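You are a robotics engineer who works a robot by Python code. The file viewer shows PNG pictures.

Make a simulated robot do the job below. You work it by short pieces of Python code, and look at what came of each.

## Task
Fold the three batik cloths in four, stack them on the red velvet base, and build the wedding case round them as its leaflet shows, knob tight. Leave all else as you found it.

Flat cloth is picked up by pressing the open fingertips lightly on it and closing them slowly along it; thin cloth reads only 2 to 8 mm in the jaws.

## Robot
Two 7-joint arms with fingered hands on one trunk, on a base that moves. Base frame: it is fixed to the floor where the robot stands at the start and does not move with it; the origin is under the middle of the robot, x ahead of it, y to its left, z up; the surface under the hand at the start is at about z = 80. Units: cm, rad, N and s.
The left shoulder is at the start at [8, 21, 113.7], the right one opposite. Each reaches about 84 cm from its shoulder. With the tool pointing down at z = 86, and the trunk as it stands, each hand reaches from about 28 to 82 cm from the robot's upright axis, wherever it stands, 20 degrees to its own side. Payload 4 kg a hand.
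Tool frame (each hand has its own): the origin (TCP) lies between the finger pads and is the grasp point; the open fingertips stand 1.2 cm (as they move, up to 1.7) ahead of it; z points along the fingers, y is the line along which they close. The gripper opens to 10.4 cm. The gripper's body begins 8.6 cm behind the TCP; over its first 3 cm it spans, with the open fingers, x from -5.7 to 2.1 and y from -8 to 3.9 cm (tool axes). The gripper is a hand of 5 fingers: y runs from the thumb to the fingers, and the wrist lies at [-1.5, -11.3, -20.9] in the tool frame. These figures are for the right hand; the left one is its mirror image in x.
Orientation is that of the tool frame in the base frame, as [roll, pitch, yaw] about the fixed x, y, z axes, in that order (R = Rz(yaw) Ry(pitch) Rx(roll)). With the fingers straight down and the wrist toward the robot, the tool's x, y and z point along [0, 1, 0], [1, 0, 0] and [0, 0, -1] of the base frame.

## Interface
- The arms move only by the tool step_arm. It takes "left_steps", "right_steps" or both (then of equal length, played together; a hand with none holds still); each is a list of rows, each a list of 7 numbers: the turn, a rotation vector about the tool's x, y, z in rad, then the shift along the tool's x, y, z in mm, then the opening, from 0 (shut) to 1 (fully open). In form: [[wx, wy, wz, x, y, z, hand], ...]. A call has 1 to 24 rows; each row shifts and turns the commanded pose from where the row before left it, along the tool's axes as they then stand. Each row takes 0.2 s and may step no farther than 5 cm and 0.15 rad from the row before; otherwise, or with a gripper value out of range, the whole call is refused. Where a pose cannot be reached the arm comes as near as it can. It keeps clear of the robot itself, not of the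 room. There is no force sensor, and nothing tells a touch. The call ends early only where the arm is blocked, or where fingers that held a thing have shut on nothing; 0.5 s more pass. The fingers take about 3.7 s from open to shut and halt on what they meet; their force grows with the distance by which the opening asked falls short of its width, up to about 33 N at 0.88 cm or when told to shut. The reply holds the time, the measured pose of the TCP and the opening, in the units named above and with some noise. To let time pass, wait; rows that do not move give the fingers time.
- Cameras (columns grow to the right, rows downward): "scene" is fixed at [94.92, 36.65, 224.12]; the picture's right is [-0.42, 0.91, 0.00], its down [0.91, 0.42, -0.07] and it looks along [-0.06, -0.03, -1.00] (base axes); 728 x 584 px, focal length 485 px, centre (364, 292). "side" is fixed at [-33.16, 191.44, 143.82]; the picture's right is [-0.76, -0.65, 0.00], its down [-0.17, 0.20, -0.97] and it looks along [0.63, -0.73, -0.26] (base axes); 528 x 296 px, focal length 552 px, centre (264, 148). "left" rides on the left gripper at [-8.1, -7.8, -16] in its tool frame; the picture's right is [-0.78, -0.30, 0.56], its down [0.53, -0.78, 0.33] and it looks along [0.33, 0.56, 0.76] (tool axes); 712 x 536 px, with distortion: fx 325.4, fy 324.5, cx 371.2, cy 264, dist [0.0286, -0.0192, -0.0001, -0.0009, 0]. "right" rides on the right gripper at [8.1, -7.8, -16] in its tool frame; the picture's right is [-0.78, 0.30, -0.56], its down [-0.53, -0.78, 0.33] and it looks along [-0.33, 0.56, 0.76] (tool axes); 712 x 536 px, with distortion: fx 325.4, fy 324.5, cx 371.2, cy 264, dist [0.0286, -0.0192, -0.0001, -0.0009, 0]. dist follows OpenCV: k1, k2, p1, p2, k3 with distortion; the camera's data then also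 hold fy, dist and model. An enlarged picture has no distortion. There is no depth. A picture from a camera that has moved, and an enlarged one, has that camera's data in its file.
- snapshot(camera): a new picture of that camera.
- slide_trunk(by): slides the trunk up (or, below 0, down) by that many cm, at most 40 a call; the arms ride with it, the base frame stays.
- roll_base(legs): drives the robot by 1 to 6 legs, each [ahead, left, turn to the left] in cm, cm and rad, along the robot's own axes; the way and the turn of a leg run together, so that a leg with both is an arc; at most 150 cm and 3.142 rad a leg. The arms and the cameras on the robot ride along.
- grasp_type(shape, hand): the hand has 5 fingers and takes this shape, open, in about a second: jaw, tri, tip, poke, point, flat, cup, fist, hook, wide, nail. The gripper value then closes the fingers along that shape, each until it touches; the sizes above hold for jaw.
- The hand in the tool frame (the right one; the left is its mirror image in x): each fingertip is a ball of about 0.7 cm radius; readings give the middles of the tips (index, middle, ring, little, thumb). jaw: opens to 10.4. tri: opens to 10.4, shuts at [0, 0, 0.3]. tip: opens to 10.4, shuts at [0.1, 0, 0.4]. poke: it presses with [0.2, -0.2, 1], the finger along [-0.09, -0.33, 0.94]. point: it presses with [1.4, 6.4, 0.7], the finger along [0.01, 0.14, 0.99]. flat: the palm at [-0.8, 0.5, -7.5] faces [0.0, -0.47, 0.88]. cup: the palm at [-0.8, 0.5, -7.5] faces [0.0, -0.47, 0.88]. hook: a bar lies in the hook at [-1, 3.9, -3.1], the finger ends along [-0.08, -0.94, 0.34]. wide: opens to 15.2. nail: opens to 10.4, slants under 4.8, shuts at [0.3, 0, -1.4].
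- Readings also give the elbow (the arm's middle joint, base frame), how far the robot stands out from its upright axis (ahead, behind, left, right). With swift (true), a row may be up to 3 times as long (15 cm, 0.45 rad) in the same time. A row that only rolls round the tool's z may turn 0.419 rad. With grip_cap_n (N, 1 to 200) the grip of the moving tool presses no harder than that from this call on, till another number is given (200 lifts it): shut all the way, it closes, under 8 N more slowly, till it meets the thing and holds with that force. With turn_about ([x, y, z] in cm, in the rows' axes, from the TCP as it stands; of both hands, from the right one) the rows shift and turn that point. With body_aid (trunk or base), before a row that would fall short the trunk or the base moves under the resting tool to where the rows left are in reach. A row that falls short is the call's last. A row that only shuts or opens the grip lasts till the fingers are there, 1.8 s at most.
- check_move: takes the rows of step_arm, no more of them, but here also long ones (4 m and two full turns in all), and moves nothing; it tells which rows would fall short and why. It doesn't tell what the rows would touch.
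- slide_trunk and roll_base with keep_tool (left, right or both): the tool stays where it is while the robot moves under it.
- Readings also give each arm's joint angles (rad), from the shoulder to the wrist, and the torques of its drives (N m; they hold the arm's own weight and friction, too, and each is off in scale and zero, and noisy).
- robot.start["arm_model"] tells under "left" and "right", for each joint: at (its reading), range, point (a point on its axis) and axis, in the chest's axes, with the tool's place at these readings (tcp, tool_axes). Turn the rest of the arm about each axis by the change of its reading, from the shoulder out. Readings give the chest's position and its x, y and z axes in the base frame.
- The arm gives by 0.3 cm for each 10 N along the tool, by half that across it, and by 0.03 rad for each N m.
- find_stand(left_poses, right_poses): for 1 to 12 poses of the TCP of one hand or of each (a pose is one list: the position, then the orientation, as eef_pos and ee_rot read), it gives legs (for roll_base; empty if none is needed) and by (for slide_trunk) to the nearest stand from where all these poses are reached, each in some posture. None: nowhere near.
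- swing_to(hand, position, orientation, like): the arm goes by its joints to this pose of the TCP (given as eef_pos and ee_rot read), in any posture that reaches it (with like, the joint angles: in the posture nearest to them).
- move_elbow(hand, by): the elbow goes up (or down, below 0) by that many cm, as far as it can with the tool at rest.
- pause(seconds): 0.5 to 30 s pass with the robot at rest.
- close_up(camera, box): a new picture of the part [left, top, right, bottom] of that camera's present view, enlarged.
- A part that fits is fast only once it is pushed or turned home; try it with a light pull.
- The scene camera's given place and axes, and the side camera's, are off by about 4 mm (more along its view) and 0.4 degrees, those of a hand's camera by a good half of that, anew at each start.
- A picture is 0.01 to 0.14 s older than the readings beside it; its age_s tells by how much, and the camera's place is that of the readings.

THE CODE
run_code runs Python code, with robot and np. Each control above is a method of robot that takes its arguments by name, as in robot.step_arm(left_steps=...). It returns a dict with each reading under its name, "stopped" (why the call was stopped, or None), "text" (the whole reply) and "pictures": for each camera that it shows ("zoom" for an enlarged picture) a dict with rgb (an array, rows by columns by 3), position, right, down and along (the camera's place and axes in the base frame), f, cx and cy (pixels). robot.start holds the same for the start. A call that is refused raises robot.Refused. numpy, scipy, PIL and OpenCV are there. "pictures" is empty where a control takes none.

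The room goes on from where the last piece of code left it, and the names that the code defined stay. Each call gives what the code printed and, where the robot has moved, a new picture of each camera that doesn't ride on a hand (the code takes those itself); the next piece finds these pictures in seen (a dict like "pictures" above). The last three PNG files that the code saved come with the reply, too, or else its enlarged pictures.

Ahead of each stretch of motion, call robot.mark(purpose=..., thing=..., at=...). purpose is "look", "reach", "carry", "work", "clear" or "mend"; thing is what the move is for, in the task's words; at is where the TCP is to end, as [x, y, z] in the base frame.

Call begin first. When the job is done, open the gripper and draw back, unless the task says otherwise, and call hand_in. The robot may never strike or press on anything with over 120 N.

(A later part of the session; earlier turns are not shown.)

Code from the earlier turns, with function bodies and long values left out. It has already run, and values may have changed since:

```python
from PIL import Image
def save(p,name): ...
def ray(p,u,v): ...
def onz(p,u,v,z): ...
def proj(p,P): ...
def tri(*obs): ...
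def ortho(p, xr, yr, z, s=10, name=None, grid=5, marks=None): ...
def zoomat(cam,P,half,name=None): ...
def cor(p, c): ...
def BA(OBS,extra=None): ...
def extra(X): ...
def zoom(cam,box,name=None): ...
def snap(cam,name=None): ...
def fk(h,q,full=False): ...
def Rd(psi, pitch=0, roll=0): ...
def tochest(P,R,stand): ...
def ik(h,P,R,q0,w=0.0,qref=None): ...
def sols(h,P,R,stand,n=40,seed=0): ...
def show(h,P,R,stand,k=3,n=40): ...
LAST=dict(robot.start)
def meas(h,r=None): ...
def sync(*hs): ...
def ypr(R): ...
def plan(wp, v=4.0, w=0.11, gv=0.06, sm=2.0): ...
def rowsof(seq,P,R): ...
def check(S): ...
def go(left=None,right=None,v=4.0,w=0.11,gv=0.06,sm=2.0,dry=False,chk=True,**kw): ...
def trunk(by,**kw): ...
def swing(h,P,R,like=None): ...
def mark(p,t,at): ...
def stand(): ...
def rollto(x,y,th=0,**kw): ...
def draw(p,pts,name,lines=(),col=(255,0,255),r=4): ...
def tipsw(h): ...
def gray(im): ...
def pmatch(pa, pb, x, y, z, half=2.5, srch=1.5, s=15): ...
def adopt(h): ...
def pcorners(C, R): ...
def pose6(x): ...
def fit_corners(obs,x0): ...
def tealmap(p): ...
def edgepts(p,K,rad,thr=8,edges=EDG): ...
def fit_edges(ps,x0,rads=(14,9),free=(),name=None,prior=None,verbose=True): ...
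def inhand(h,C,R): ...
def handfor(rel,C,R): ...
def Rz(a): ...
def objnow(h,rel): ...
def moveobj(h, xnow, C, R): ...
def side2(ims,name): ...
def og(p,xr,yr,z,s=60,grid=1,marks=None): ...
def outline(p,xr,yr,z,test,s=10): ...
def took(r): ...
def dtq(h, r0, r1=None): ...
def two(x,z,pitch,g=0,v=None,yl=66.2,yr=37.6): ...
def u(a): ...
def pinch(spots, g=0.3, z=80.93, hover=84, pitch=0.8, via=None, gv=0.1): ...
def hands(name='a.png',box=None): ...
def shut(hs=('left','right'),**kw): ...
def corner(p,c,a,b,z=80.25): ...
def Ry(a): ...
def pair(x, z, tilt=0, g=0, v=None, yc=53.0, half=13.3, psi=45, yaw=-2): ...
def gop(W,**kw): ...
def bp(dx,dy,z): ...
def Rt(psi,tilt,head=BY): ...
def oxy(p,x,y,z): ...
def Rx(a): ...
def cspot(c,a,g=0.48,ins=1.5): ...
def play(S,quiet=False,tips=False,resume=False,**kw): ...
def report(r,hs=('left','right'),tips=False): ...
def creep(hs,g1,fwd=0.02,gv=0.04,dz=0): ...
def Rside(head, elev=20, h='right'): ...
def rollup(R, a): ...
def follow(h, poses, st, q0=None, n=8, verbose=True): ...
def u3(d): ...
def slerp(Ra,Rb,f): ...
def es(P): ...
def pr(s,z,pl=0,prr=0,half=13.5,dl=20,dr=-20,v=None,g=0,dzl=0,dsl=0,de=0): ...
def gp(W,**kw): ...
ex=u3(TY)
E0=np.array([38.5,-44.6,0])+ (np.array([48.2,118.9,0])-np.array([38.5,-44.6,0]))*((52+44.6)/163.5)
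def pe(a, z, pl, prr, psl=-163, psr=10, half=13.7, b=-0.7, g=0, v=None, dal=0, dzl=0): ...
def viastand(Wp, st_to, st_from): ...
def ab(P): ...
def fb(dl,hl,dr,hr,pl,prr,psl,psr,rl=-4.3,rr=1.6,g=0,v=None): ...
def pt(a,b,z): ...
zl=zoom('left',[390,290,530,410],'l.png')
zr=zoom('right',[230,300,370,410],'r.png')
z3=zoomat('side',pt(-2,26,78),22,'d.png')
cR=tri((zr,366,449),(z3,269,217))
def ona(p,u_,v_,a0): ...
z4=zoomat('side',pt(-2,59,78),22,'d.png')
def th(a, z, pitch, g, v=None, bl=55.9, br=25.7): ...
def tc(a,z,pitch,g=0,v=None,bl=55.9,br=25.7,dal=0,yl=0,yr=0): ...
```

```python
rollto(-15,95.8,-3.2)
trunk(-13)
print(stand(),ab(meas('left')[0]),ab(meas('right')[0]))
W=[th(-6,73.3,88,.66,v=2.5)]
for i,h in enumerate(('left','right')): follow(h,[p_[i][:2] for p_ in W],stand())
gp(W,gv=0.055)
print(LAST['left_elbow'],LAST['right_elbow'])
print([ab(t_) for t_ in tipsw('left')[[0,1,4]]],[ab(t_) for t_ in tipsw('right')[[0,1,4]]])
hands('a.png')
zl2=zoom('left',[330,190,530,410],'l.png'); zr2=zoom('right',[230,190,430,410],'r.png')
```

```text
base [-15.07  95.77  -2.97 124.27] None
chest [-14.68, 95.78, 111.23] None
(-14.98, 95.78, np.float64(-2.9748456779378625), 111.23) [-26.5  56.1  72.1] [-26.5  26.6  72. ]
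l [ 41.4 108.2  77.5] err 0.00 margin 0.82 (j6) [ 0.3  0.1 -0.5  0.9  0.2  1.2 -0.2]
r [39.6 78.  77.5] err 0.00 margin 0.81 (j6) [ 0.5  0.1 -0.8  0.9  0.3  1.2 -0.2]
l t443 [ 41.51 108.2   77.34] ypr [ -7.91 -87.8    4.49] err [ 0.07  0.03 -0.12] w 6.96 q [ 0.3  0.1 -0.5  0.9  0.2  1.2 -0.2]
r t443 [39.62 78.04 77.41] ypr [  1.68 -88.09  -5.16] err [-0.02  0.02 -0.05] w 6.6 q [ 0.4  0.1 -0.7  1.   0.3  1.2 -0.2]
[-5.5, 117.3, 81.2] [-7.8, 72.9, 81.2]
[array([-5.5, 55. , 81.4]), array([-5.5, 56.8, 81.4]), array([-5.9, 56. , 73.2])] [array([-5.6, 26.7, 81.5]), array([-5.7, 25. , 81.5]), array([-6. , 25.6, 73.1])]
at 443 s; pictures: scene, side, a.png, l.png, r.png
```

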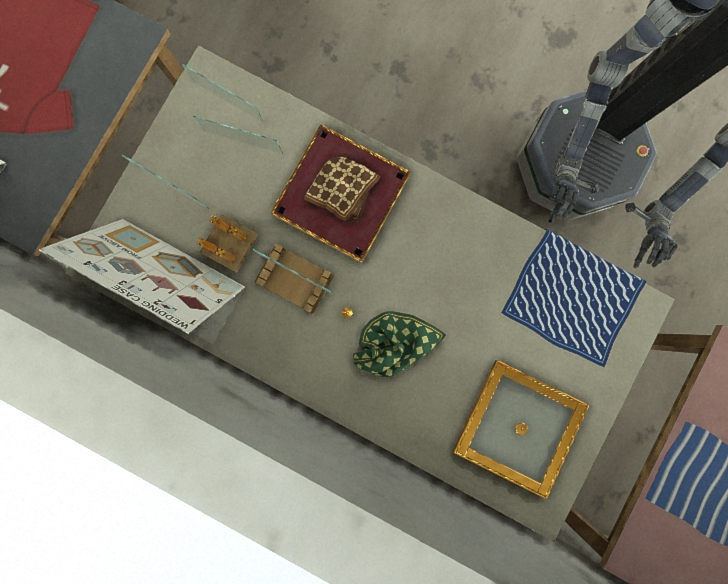

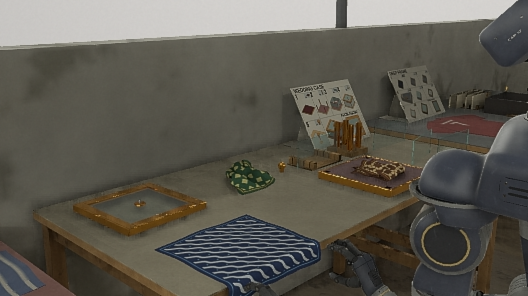

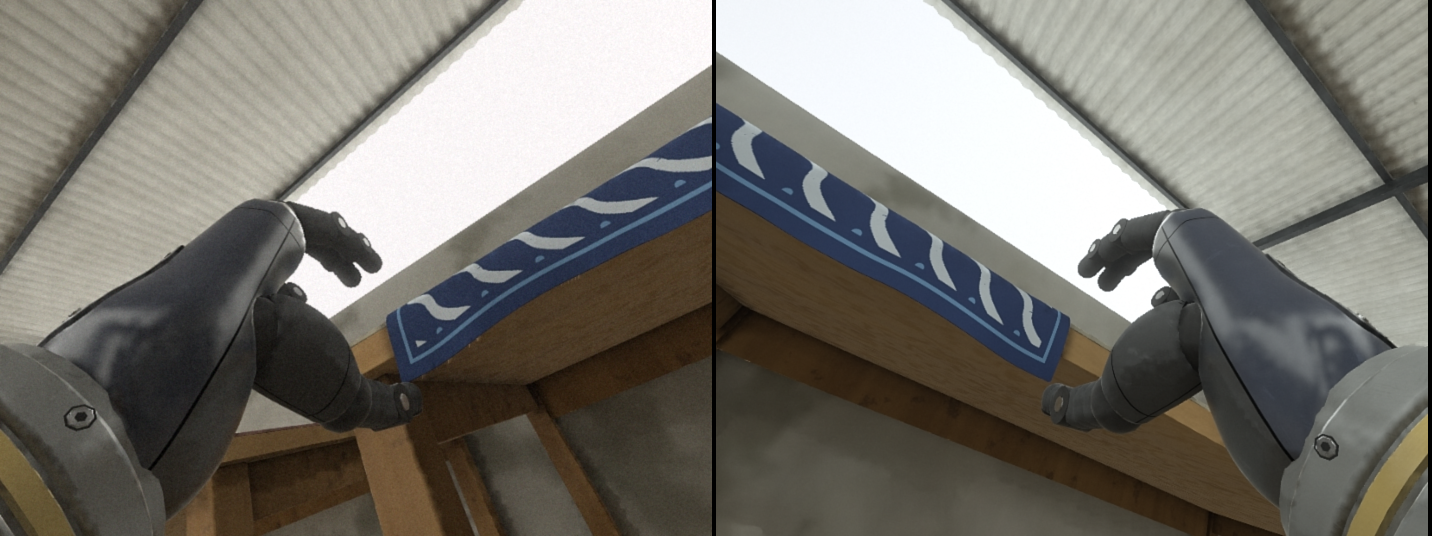

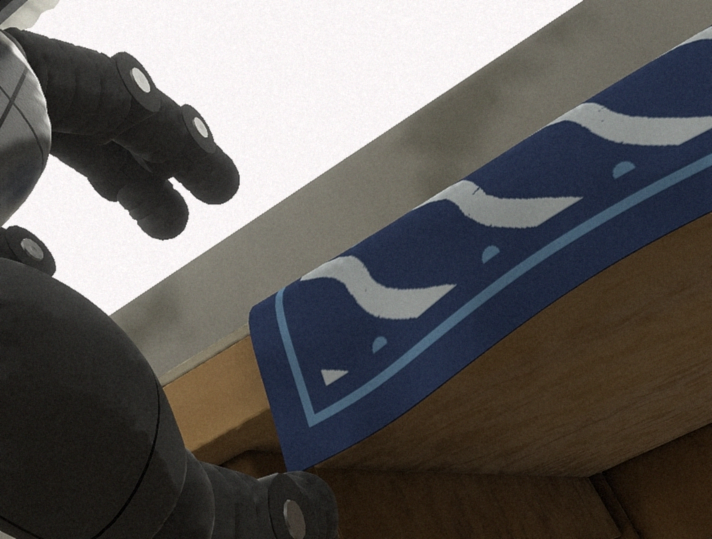

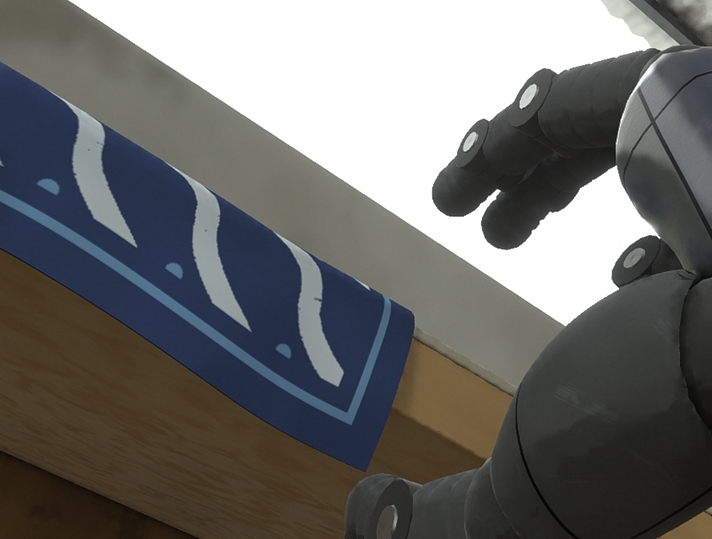

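```python
for pa_,pb_ in [((zl,312,391),(zl2,310,427)),((zr,349,386),(zr2,351,424)),((zr,366,449),(zr2,367,471))]:
    t_=tri(pa_,pb_); print(ab(t_[0]),t_[1])
l=snap('left')
for uv in [(357,430),(408,425),(440,445)]:
    print(uv,[ab(ona(l,*uv,a0)) for a0 in (2,5,8)])
print(ab(np.array(l['position'])))
```

```text
[-0.9 57.1 75.7] [0.01, 0.01]
[-0.7 24.6 76. ] [0.0, 0.0]
[-0.7 23.6 75. ] [0.01, 0.01]
(357, 430) [array([ 2. , 64.9, 73.9]), array([ 5. , 67. , 74.3]), array([ 8. , 69.1, 74.8])]
(408, 425) [array([ 2. , 60.4, 72.7]), array([ 5., 62., 73.]), array([ 8. , 63.5, 73.3])]
(440, 445) [array([ 2. , 58.6, 70.7]), array([ 5. , 59.9, 70.8]), array([ 8. , 61.3, 70.8])]
[-22.1  48.   70.2]
at 443 s; pictures: none, as the robot has not moved
```

```python
gp([th(1.6,73.5,88,.66,v=2.0),th(1.5,74.7,88,.66,v=0.6),th(0,75.5,88,.62,v=0.8),th(-1.3,76.5,86,.52,v=0.8),th(-2.0,78.0,84,.42,v=0.8)],sm=0.5)
print([ab(t_) for t_ in tipsw('left')[[0,1,4]]],[ab(t_) for t_ in tipsw('right')[[0,1,4]]])
zl2=zoom('left',[290,190,530,410],'l.png'); zr2=zoom('right',[230,190,470,410],'r.png')
z3=zoomat('side',pt(-2,27,79),24,'d.png')
```

```text
l t446 [ 45.62 107.96  80.79] ypr [ -3.43 -83.91  -0.  ] err [ 0.03  0.04 -0.13] w 4.32 q [ 0.3  0.1 -0.5  1.1  0.2  0.9 -0.2]
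r t446 [43.71 77.73 80.91] ypr [ -3.06 -83.91  -0.54] err [-0.08 -0.04 -0.01] w 4.08 q [ 0.4  0.1 -0.7  1.1  0.3  1.  -0.3]
[array([-1.3, 55.1, 83.6]), array([-1.3, 56.8, 83.8]), array([-2. , 56. , 77.8])] [array([-1.4, 26.4, 83.7]), array([-1.4, 24.8, 83.6]), array([-2.1, 25.7, 78.1])]
at 446 s; pictures: scene, side, l.png, r.png, d.png
```

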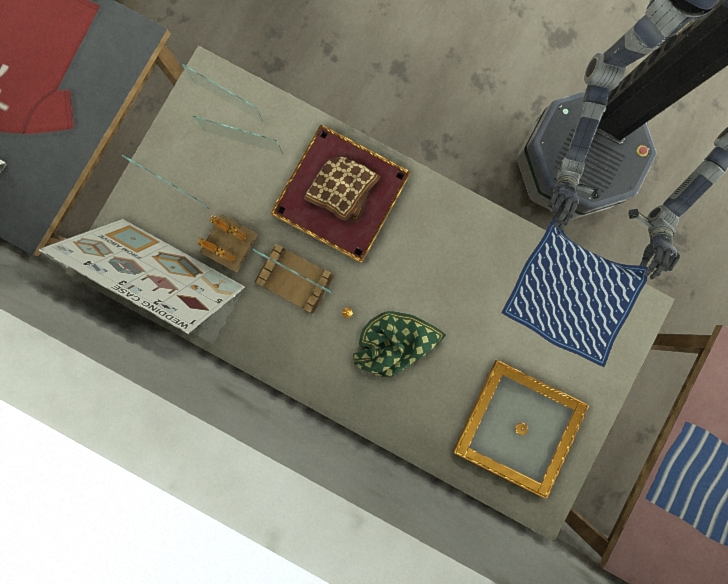

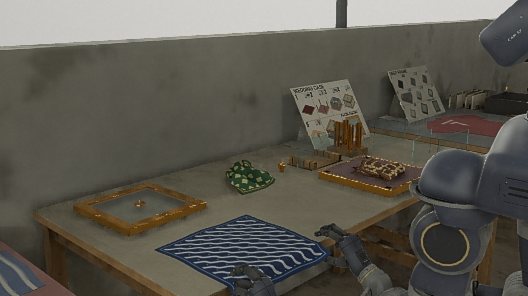

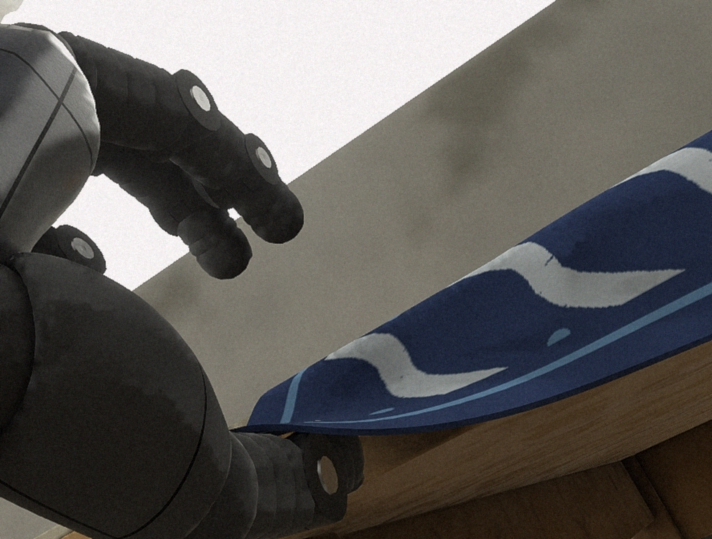

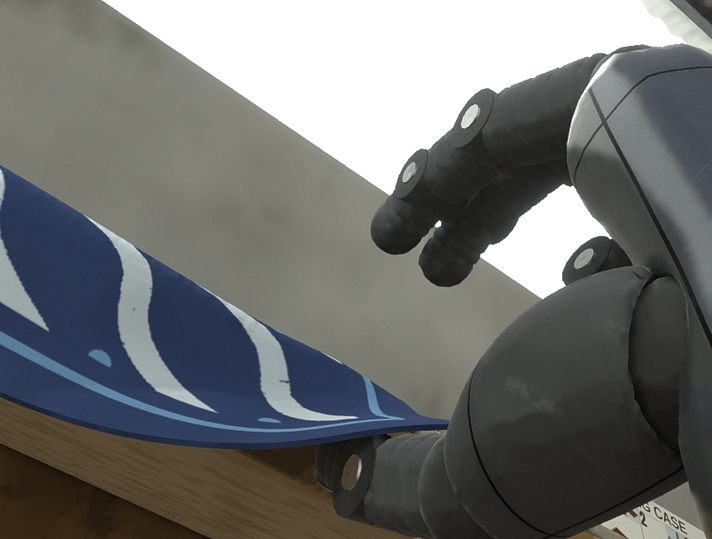

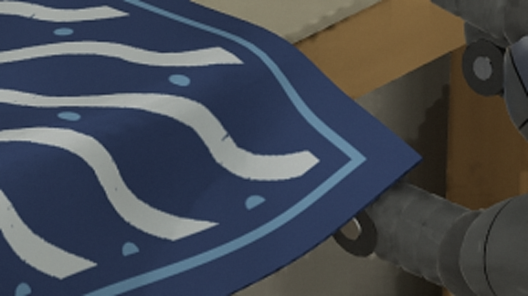

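```python
gp([th(-2.5,79.6,80,0.0,v=0.5)],gv=0.055)
shut(grip_cap_n=10)
zl2=zoom('left',[290,220,530,410],'l.png'); zr2=zoom('right',[230,220,470,410],'r.png')
p=zoomat('scene',np.array([58,92,80.]),100)
Image.fromarray(og(p,(36,80),(70,114),80.3,s=20,grid=2)).save('s.png')
print(ab(meas('left')[0]),ab(meas('right')[0]))
```

```text
l t448 [ 44.95 108.03  80.25] ypr [ -4.42 -80.19   1.01] err [ 0.03  0.07 -0.11] w 0.0 q [ 0.3  0.1 -0.5  1.2  0.2  0.8 -0.2]
r t448 [43.07 77.81 80.34] ypr [ -2.8  -80.42  -0.69] err [-0.05 -0.   -0.02] w 0.0 q [ 0.5  0.1 -0.7  1.2  0.3  0.9 -0.3]
l t449 [ 44.94 108.    80.27] ypr [ -4.53 -80.19   1.01] err [ 0.02  0.04 -0.09] w 0.0 q [ 0.3  0.1 -0.5  1.2  0.2  0.8 -0.2]
   tips [-0.85, -0.08, 0.28] [1.1, 0.15, 0.47] [0.09, -0.86, 0.36]
r t449 [43.07 77.83 80.34] ypr [ -2.8  -80.42  -0.69] err [-0.05  0.02 -0.02] w 0.0 q [ 0.5  0.1 -0.7  1.2  0.3  0.9 -0.3]
   tips [0.87, 0.06, 0.42] [-0.96, 0.19, 0.47] [-0.07, -0.91, 0.41]
[-2.6 55.9 80.3] [-2.7 25.7 80.3]
at 449 s; pictures: scene, side, l.png, r.png, s.png
```

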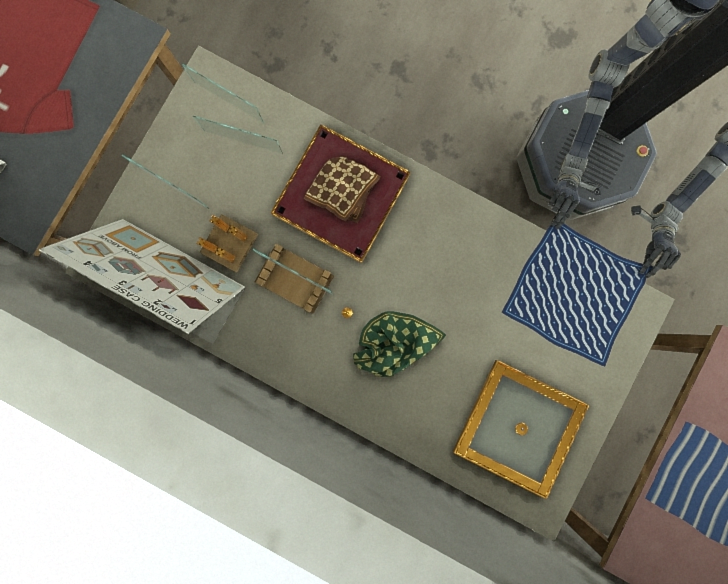

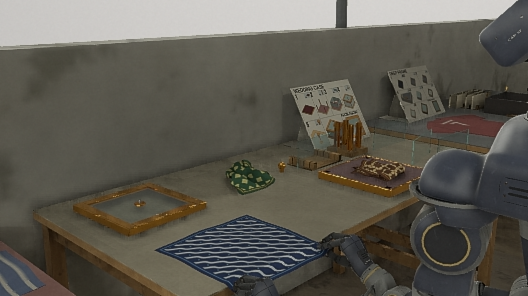

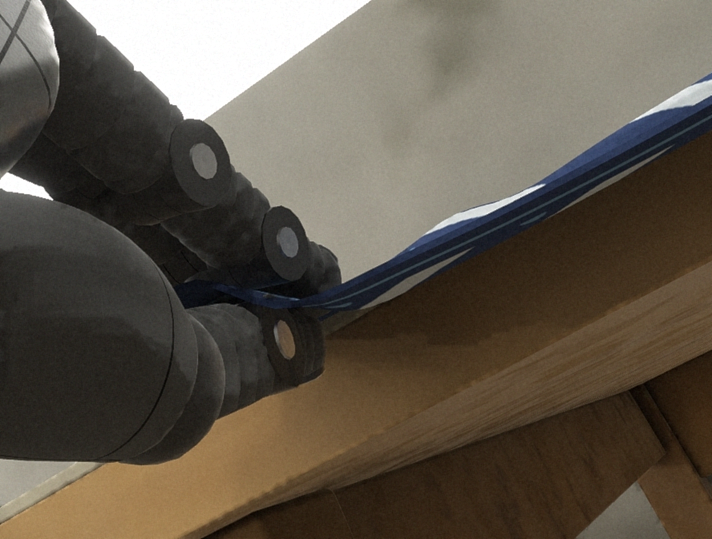

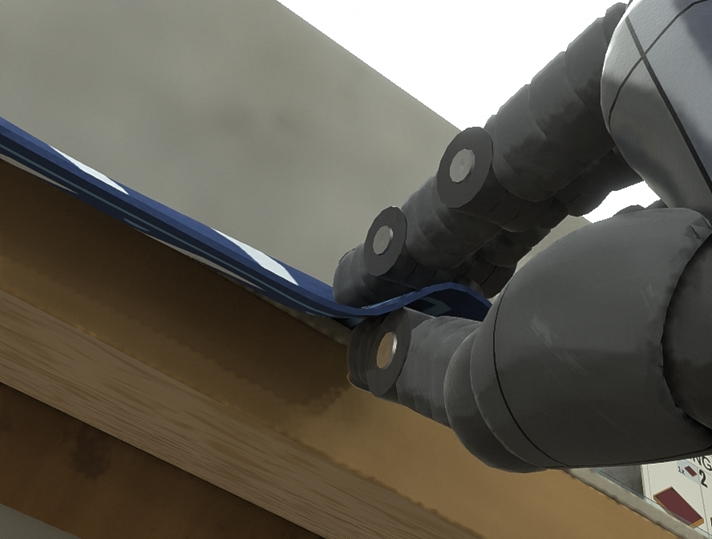

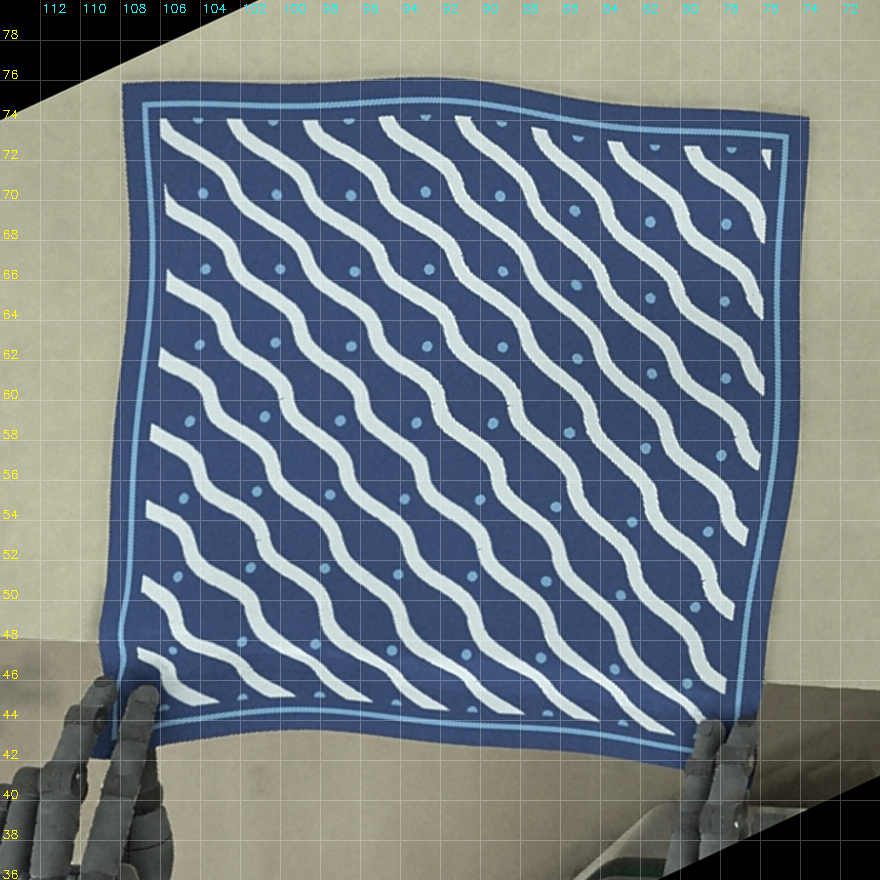

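```python
W=[tc(0,84.3,62,v=1.5),tc(3,87.2,42,v=1.5),tc(6.5,90,18,v=1.5)]
for i,h in enumerate(('left','right')): follow(h,[p_[i][:2] for p_ in W],stand())
gp(W,dry=True)
mark('work','blue batik cloth',list(np.round(pt(26,25.4,83.3),1)))
gp(W)
print(LAST['left_elbow'],LAST['right_elbow'])
hands('a.png')
z3=zoomat('side',pt(12,42,84),90,'d.png')
```

```text
l [ 47.6 107.8  84.3] err 0.00 margin 1.04 (j4) [ 0.2  0.1 -0.3  1.5  0.9  0.2 -0.9]
l [ 50.6 107.6  87.2] err 0.17 margin 0.00 (j5) [ 0.3  0.3 -0.5  1.6  2.9  0.6 -2.7]
l [ 54.1 107.4  90. ] err 3.16 margin 0.00 (j5) [-0.2  0.8  0.1  1.4  2.9  1.2 -3. ]
r [45.8 77.7 84.3] err 0.00 margin 1.03 (j4) [ 0.4  0.1 -0.5  1.5  1.   0.2 -1. ]
r [48.8 77.5 87.2] err 0.00 margin 0.04 (j5) [ 0.3  0.4 -0.6  1.6  2.8  0.6 -2.6]
r [52.3 77.3 90. ] err 2.76 margin 0.00 (j5) [-0.2  0.8  0.1  1.4  2.9  1.2 -3. ]
13 rows every row is in reach
left fingertips at the last pose, as now bent (base frame): [[54.0, 106.5, 89.6], [54.3, 108.5, 89.5], [51.6, 110.1, 95.6], [51.4, 111.2, 96.1], [53.3, 107.6, 89.3]]
right fingertips at the last pose, as now bent (base frame): [[52.4, 78.0, 89.6], [52.5, 76.3, 89.6], [49.4, 74.9, 95.7], [49.2, 73.8, 96.1], [51.4, 77.2, 89.3]]
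l t457 [ 54.05 107.48  89.97] ypr [ -3.43 -18.02  -0.  ] err [-0.    0.07 -0.03] w 0.0 q [-0.6  0.9  0.9  1.4 -0.4 -1.1 -0.4]
r t457 [52.16 77.26 89.96] ypr [ -3.41 -17.91   0.12] err [-0.09 -0.01 -0.04] w 0.0 q [-0.6  0.9  0.8  1.4 -0.4 -1.1 -0.3]
[11.7, 100.2, 92.8] [10.8, 87.8, 91.8]
at 457 s; pictures: scene, side, a.png, d.png
```

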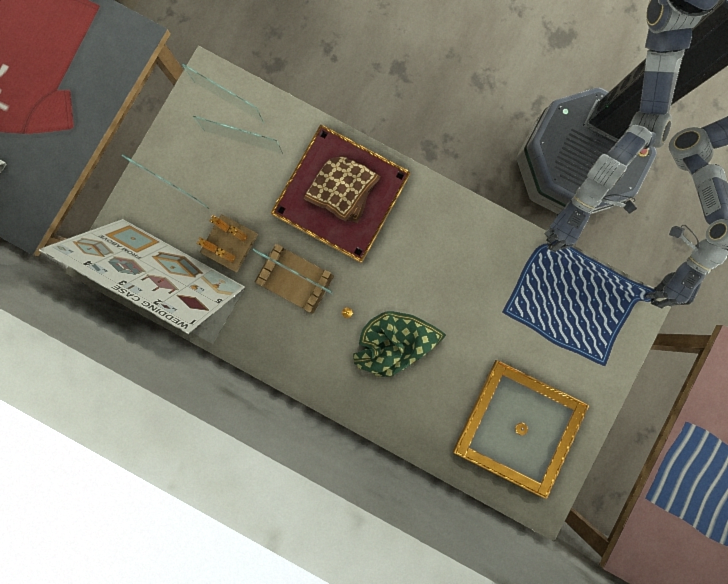

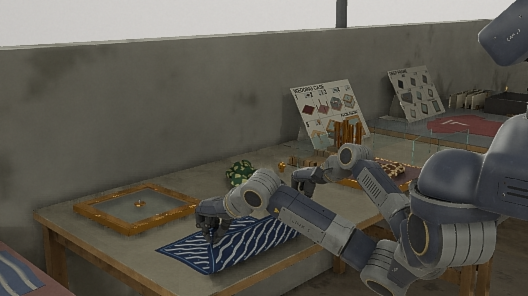

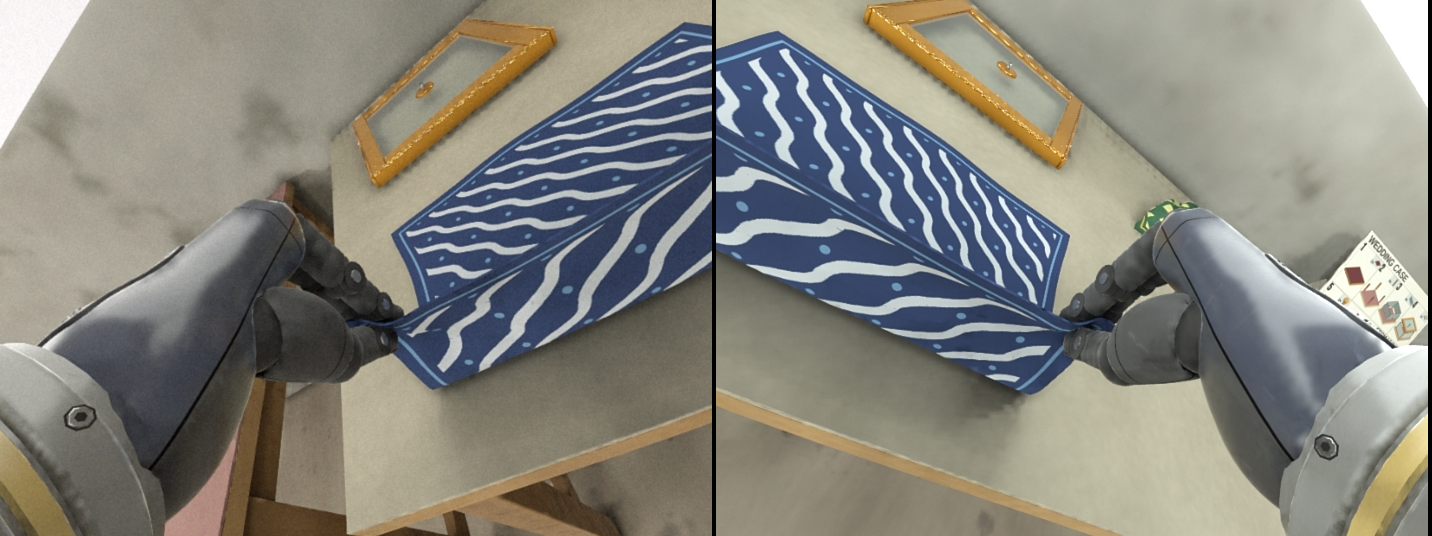

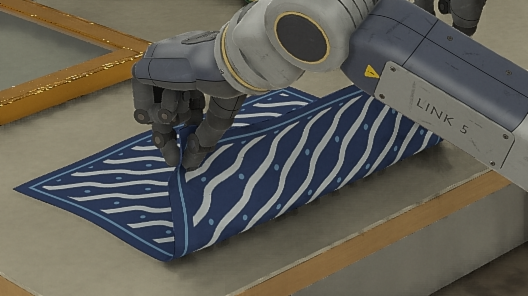

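```python
for h in ('left','right'):
    r_=took(robot.move_elbow(hand=h,by=-12))
    print(h,LAST[h+'_elbow'],LAST[h+'_joint angles'],LAST['stopped'])
print(ab(meas('left')[0]),ab(meas('right')[0]),stand())
```

```text
left [12.7, 109.9, 88.3] [-0.262, 0.764, 0.253, 1.417, -0.168, -1.192, -0.042] None
right [10.8, 79.0, 88.2] [-0.271, 0.756, 0.248, 1.431, -0.187, -1.201, -0.016] None
[ 6.5 55.9 89.9] [ 6.4 25.6 90. ] (-14.63, 95.72, np.float64(-2.9751430443924978), 111.31)
at 460 s; pictures: scene, side
```

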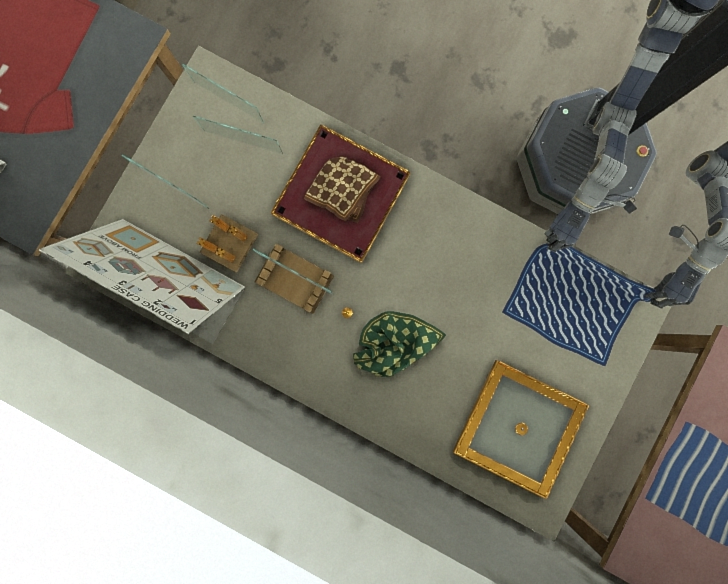

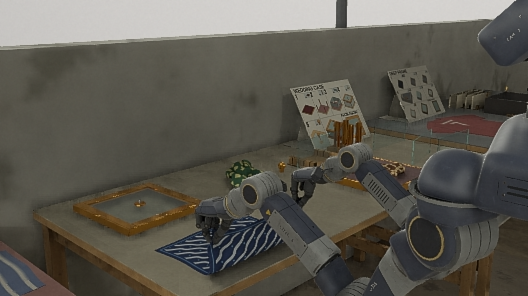

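```python
trunk(15,keep_tool='both')
sync()
gp([tc(8.5,89.5,0,v=1.5,bl=55.85,br=25.55)])
st=stand(); rollto(st[0]+22,st[1]-1.3,st[2],keep_tool='both')
sync(); print(ab(meas('left')[0]),ab(meas('right')[0]),LAST['left_elbow'],LAST['right_elbow'])
W=[tc(12.5,87.5,-25,v=1.3,bl=55.8,br=25.5),tc(17,85,-40,v=1.3,bl=55.8,br=25.5)]
gp(W,dry=True)
gp(W)
hands('a.png')
z3=zoomat('side',pt(18,42,84),90,'d.png')
p=zoomat('scene',np.array([64,92,80.]),100)
Image.fromarray(og(p,(44,84),(70,114),80.8,s=20,grid=2)).save('s.png')
```

```text
chest [-14.33, 95.75, 126.15] None
l t464 [ 56.09 107.24  89.6 ] ypr [-3.48 -0.09 -0.23] err [ 0.04 -0.    0.1 ] w 0.0 q [-0.2  0.9  0.3  0.9 -0.2 -1.  -0. ]
r t464 [54.21 77.02 89.65] ypr [-3.43 -0.02  0.11] err [-0.03  0.02  0.15] w 0.0 q [-0.2  0.8  0.3  0.9 -0.2 -1.1  0. ]
base [  6.84  94.45  -3.03 126.14] None
[ 8.1 55.8 89.6] [ 8.  25.4 89.7] [18.1, 113.5, 96.2] [16.0, 74.31, 96.2]
10 rows every row is in reach
left fingertips at the last pose, as now bent (base frame): [[64.3, 105.8, 84.8], [64.4, 107.8, 84.6], [68.6, 108.9, 90.4], [68.9, 110.1, 90.8], [63.7, 106.8, 85.2]]
right fingertips at the last pose, as now bent (base frame): [[62.6, 77.2, 84.6], [62.6, 75.5, 84.4], [66.5, 73.7, 90.3], [66.6, 72.5, 90.7], [61.8, 76.4, 85.3]]
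l t472 [ 64.65 106.66  84.95] ypr [-3.37 39.91 -0.  ] err [ 0.12 -0.03 -0.05] w 0.0 q [-0.2  1.   0.3  0.6 -0.2 -1.6  0. ]
r t472 [62.76 76.4  85.  ] ypr [-3.37 40.2  -0.  ] err [ 0.04 -0.04  0.  ] w 0.0 q [-0.2  1.   0.2  0.6 -0.2 -1.6  0. ]
at 472 s; pictures: scene, side, a.png, d.png, s.png
```

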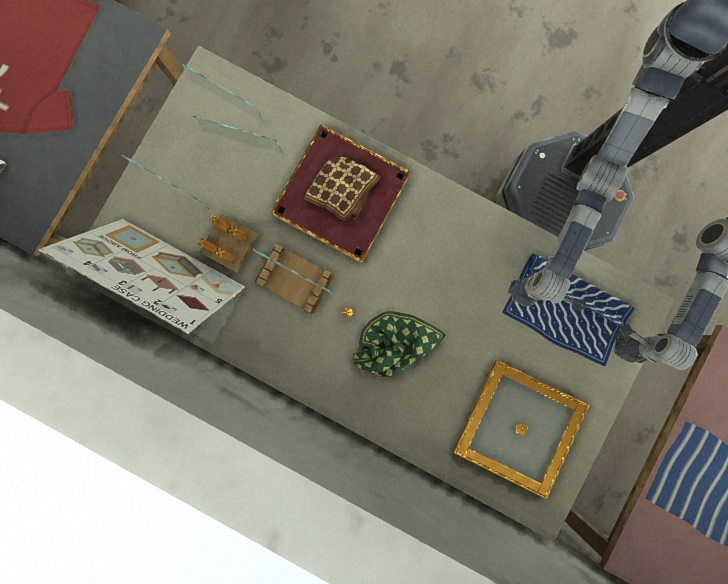

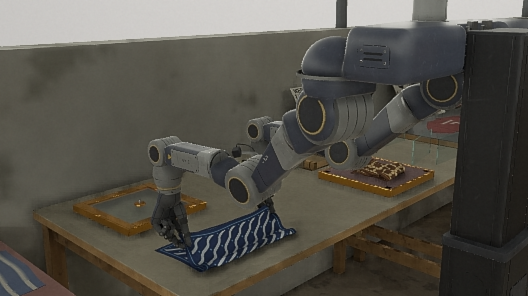

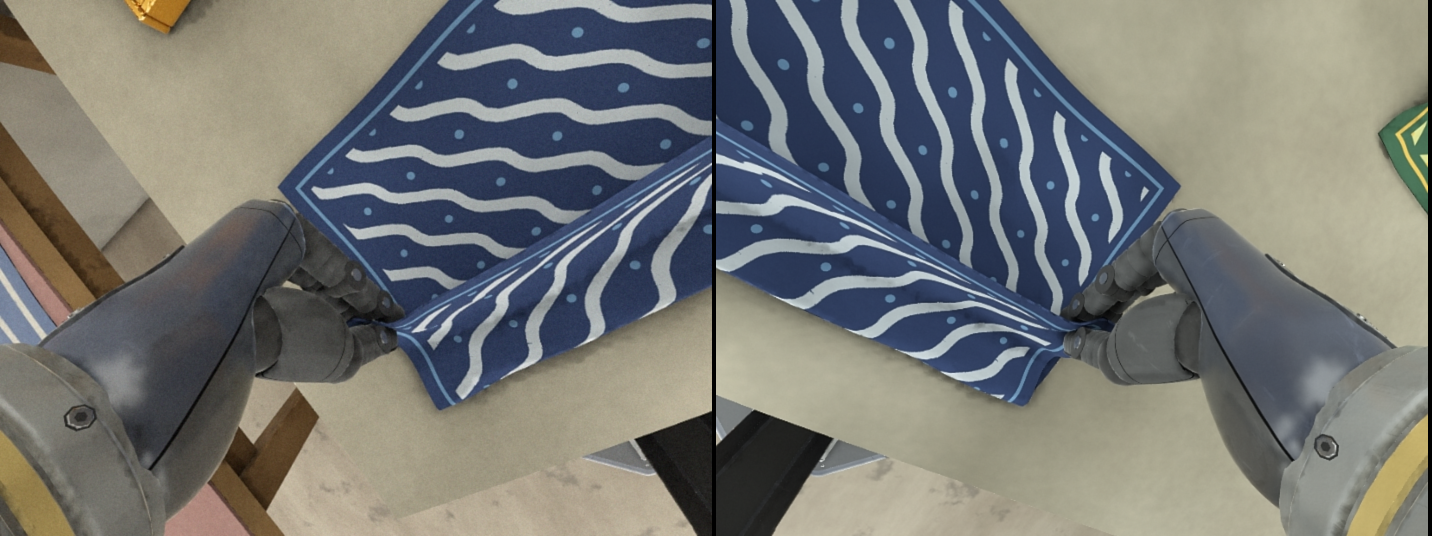

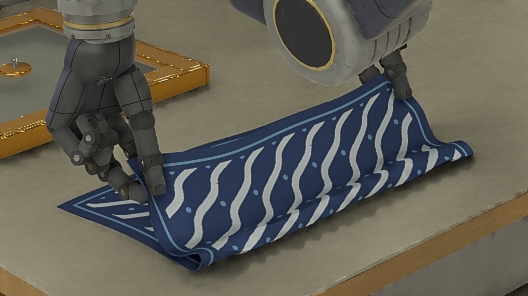

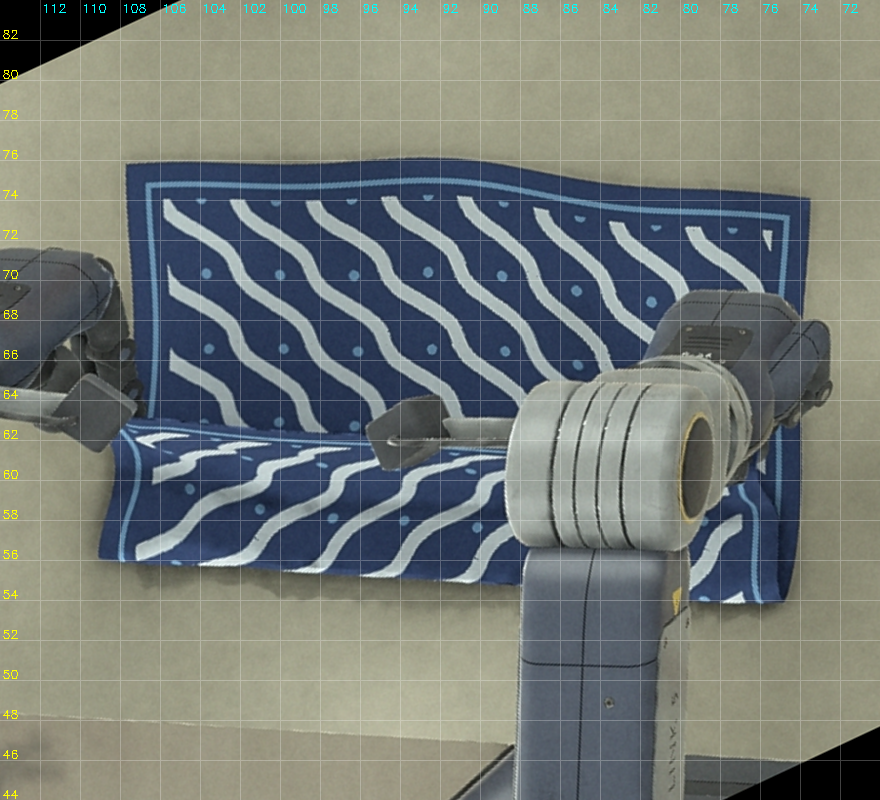

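```python
gp([tc(17,83.6,-42,v=1.0,bl=55.8,br=25.5,dal=-0.8)])
st=stand(); rollto(st[0]+8.2,st[1]-0.5,st[2])
print(ab(meas('left')[0]),ab(meas('right')[0]))
hands('a.png')
z3=zoomat('side',pt(20,42,84),90,'d.png')
p=zoomat('scene',np.array([64,92,80.]),100)
Image.fromarray(og(p,(44,84),(70,114),80.8,s=20,grid=2)).save('s.png')
```

```text
l t474 [ 63.8  106.73  83.62] ypr [-3.25 41.8  -0.08] err [ 0.07 -0.    0.02] w 0.0 q [-0.2  1.   0.3  0.5 -0.2 -1.6  0. ]
r t474 [62.77 76.48 83.62] ypr [-3.16 41.92  0.23] err [0.05 0.04 0.02] w 0.0 q [-0.1  1.   0.2  0.5 -0.2 -1.5  0. ]
base [ 15.31  93.91  -3.12 126.14] None
[24.5 55.7 83.6] [25.2 25.4 83.6]
at 476 s; pictures: scene, side, a.png, d.png, s.png
```

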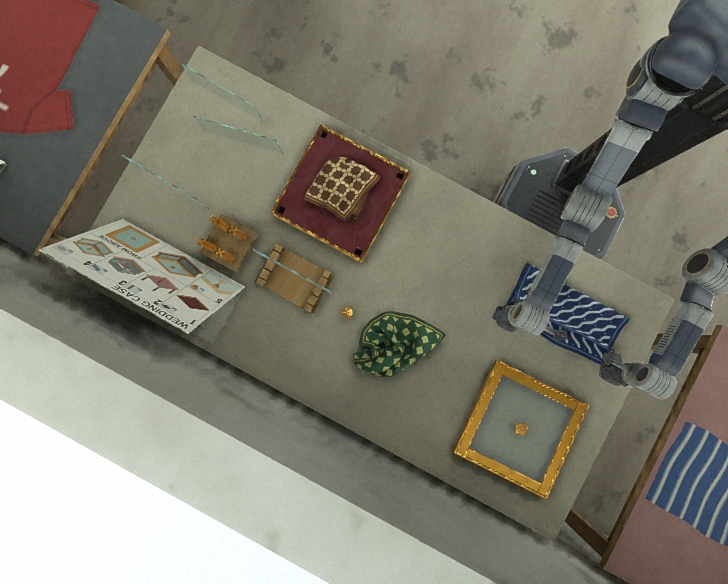

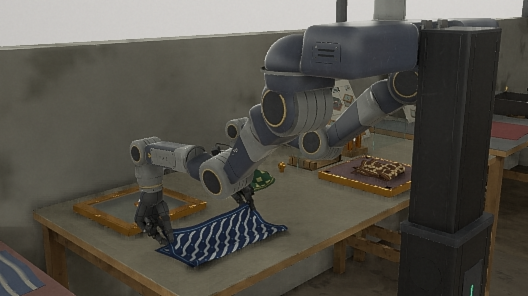

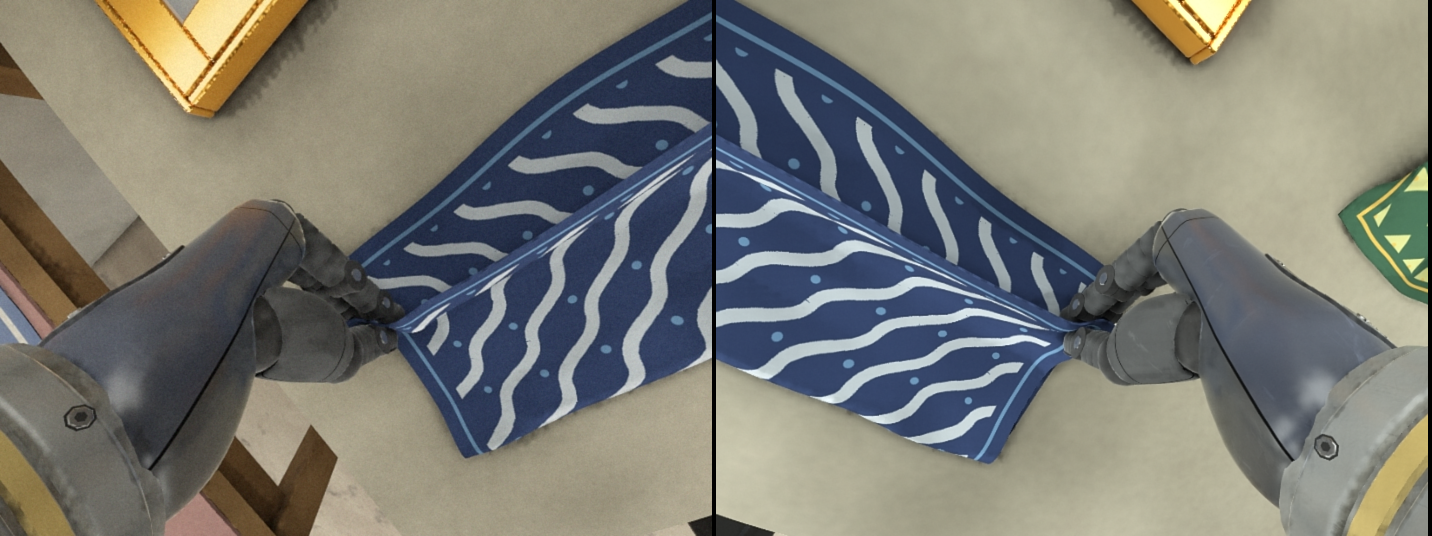

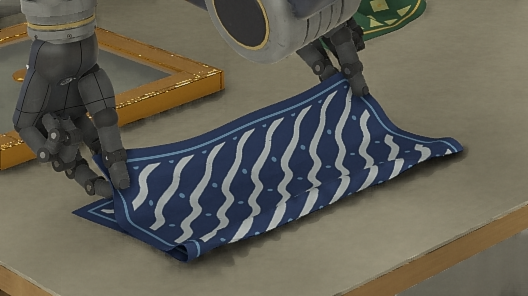

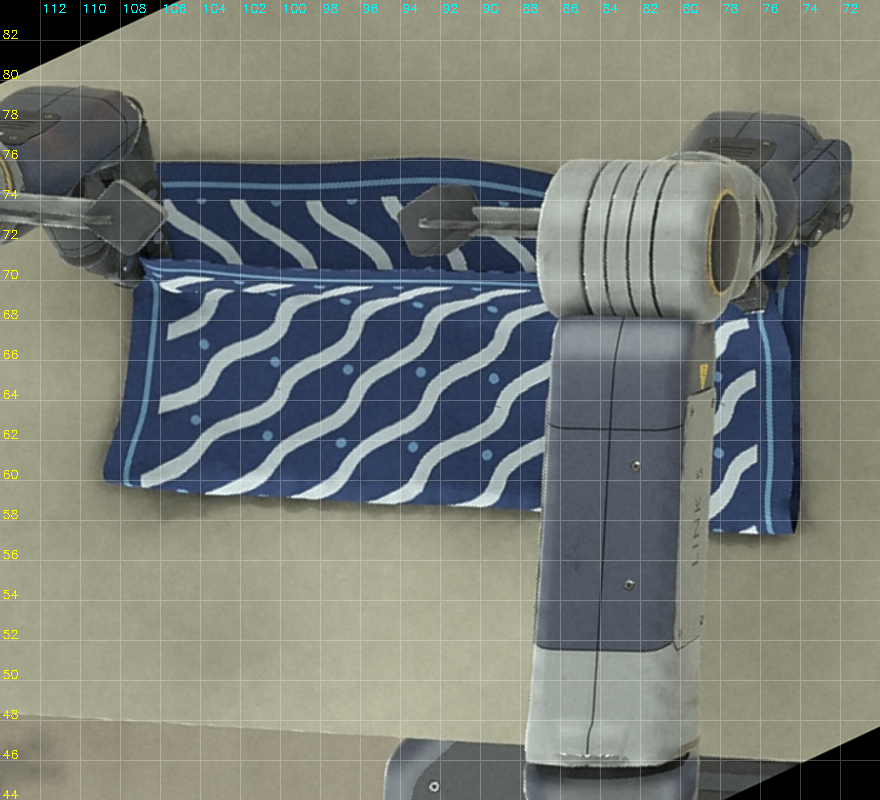

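```python
gp([tc(26.6,82.9,-37,v=0.7,bl=55.7,br=25.3,dal=-1.3)])
mark('clear','blue batik cloth',list(np.round(pt(33,25,83),1)))
gp([tc(26.7,82.9,-37,g=0.14,v=0.7,bl=55.7,br=25.3,dal=-1.3)],gv=0.05)
st=stand(); rollto(st[0]+6.5,st[1]-0.4,st[2])
hands('a.png')
z3=zoomat('side',pt(20,42,84),90,'d.png')
p=zoomat('scene',np.array([64,92,80.]),100)
Image.fromarray(og(p,(44,84),(70,114),80.8,s=20,grid=2)).save('s.png')
```

```text
l t477 [ 72.75 106.02  82.85] ypr [-3.38 37.22 -0.22] err [-0.06 -0.07 -0.05] w 0.0 q [-0.2  0.9  0.3  0.6 -0.2 -1.5  0. ]
r t477 [72.3  75.68 82.92] ypr [-3.43 36.99  0.  ] err [0.01 0.01 0.02] w 0.0 q [-0.1  1.   0.2  0.5 -0.2 -1.5  0. ]
l t479 [ 72.82 106.04  82.9 ] ypr [-3.36 37.28 -0.07] err [-0.09 -0.05  0.  ] w 1.48 q [-0.2  0.9  0.3  0.6 -0.2 -1.5  0. ]
r t479 [72.39 75.65 82.87] ypr [-3.44 36.99  0.07] err [-0.   -0.01 -0.03] w 1.52 q [-0.1  1.   0.2  0.5 -0.2 -1.5  0. ]
base [ 21.78  93.54  -3.11 126.14] None
at 482 s; pictures: scene, side, a.png, d.png, s.png
```

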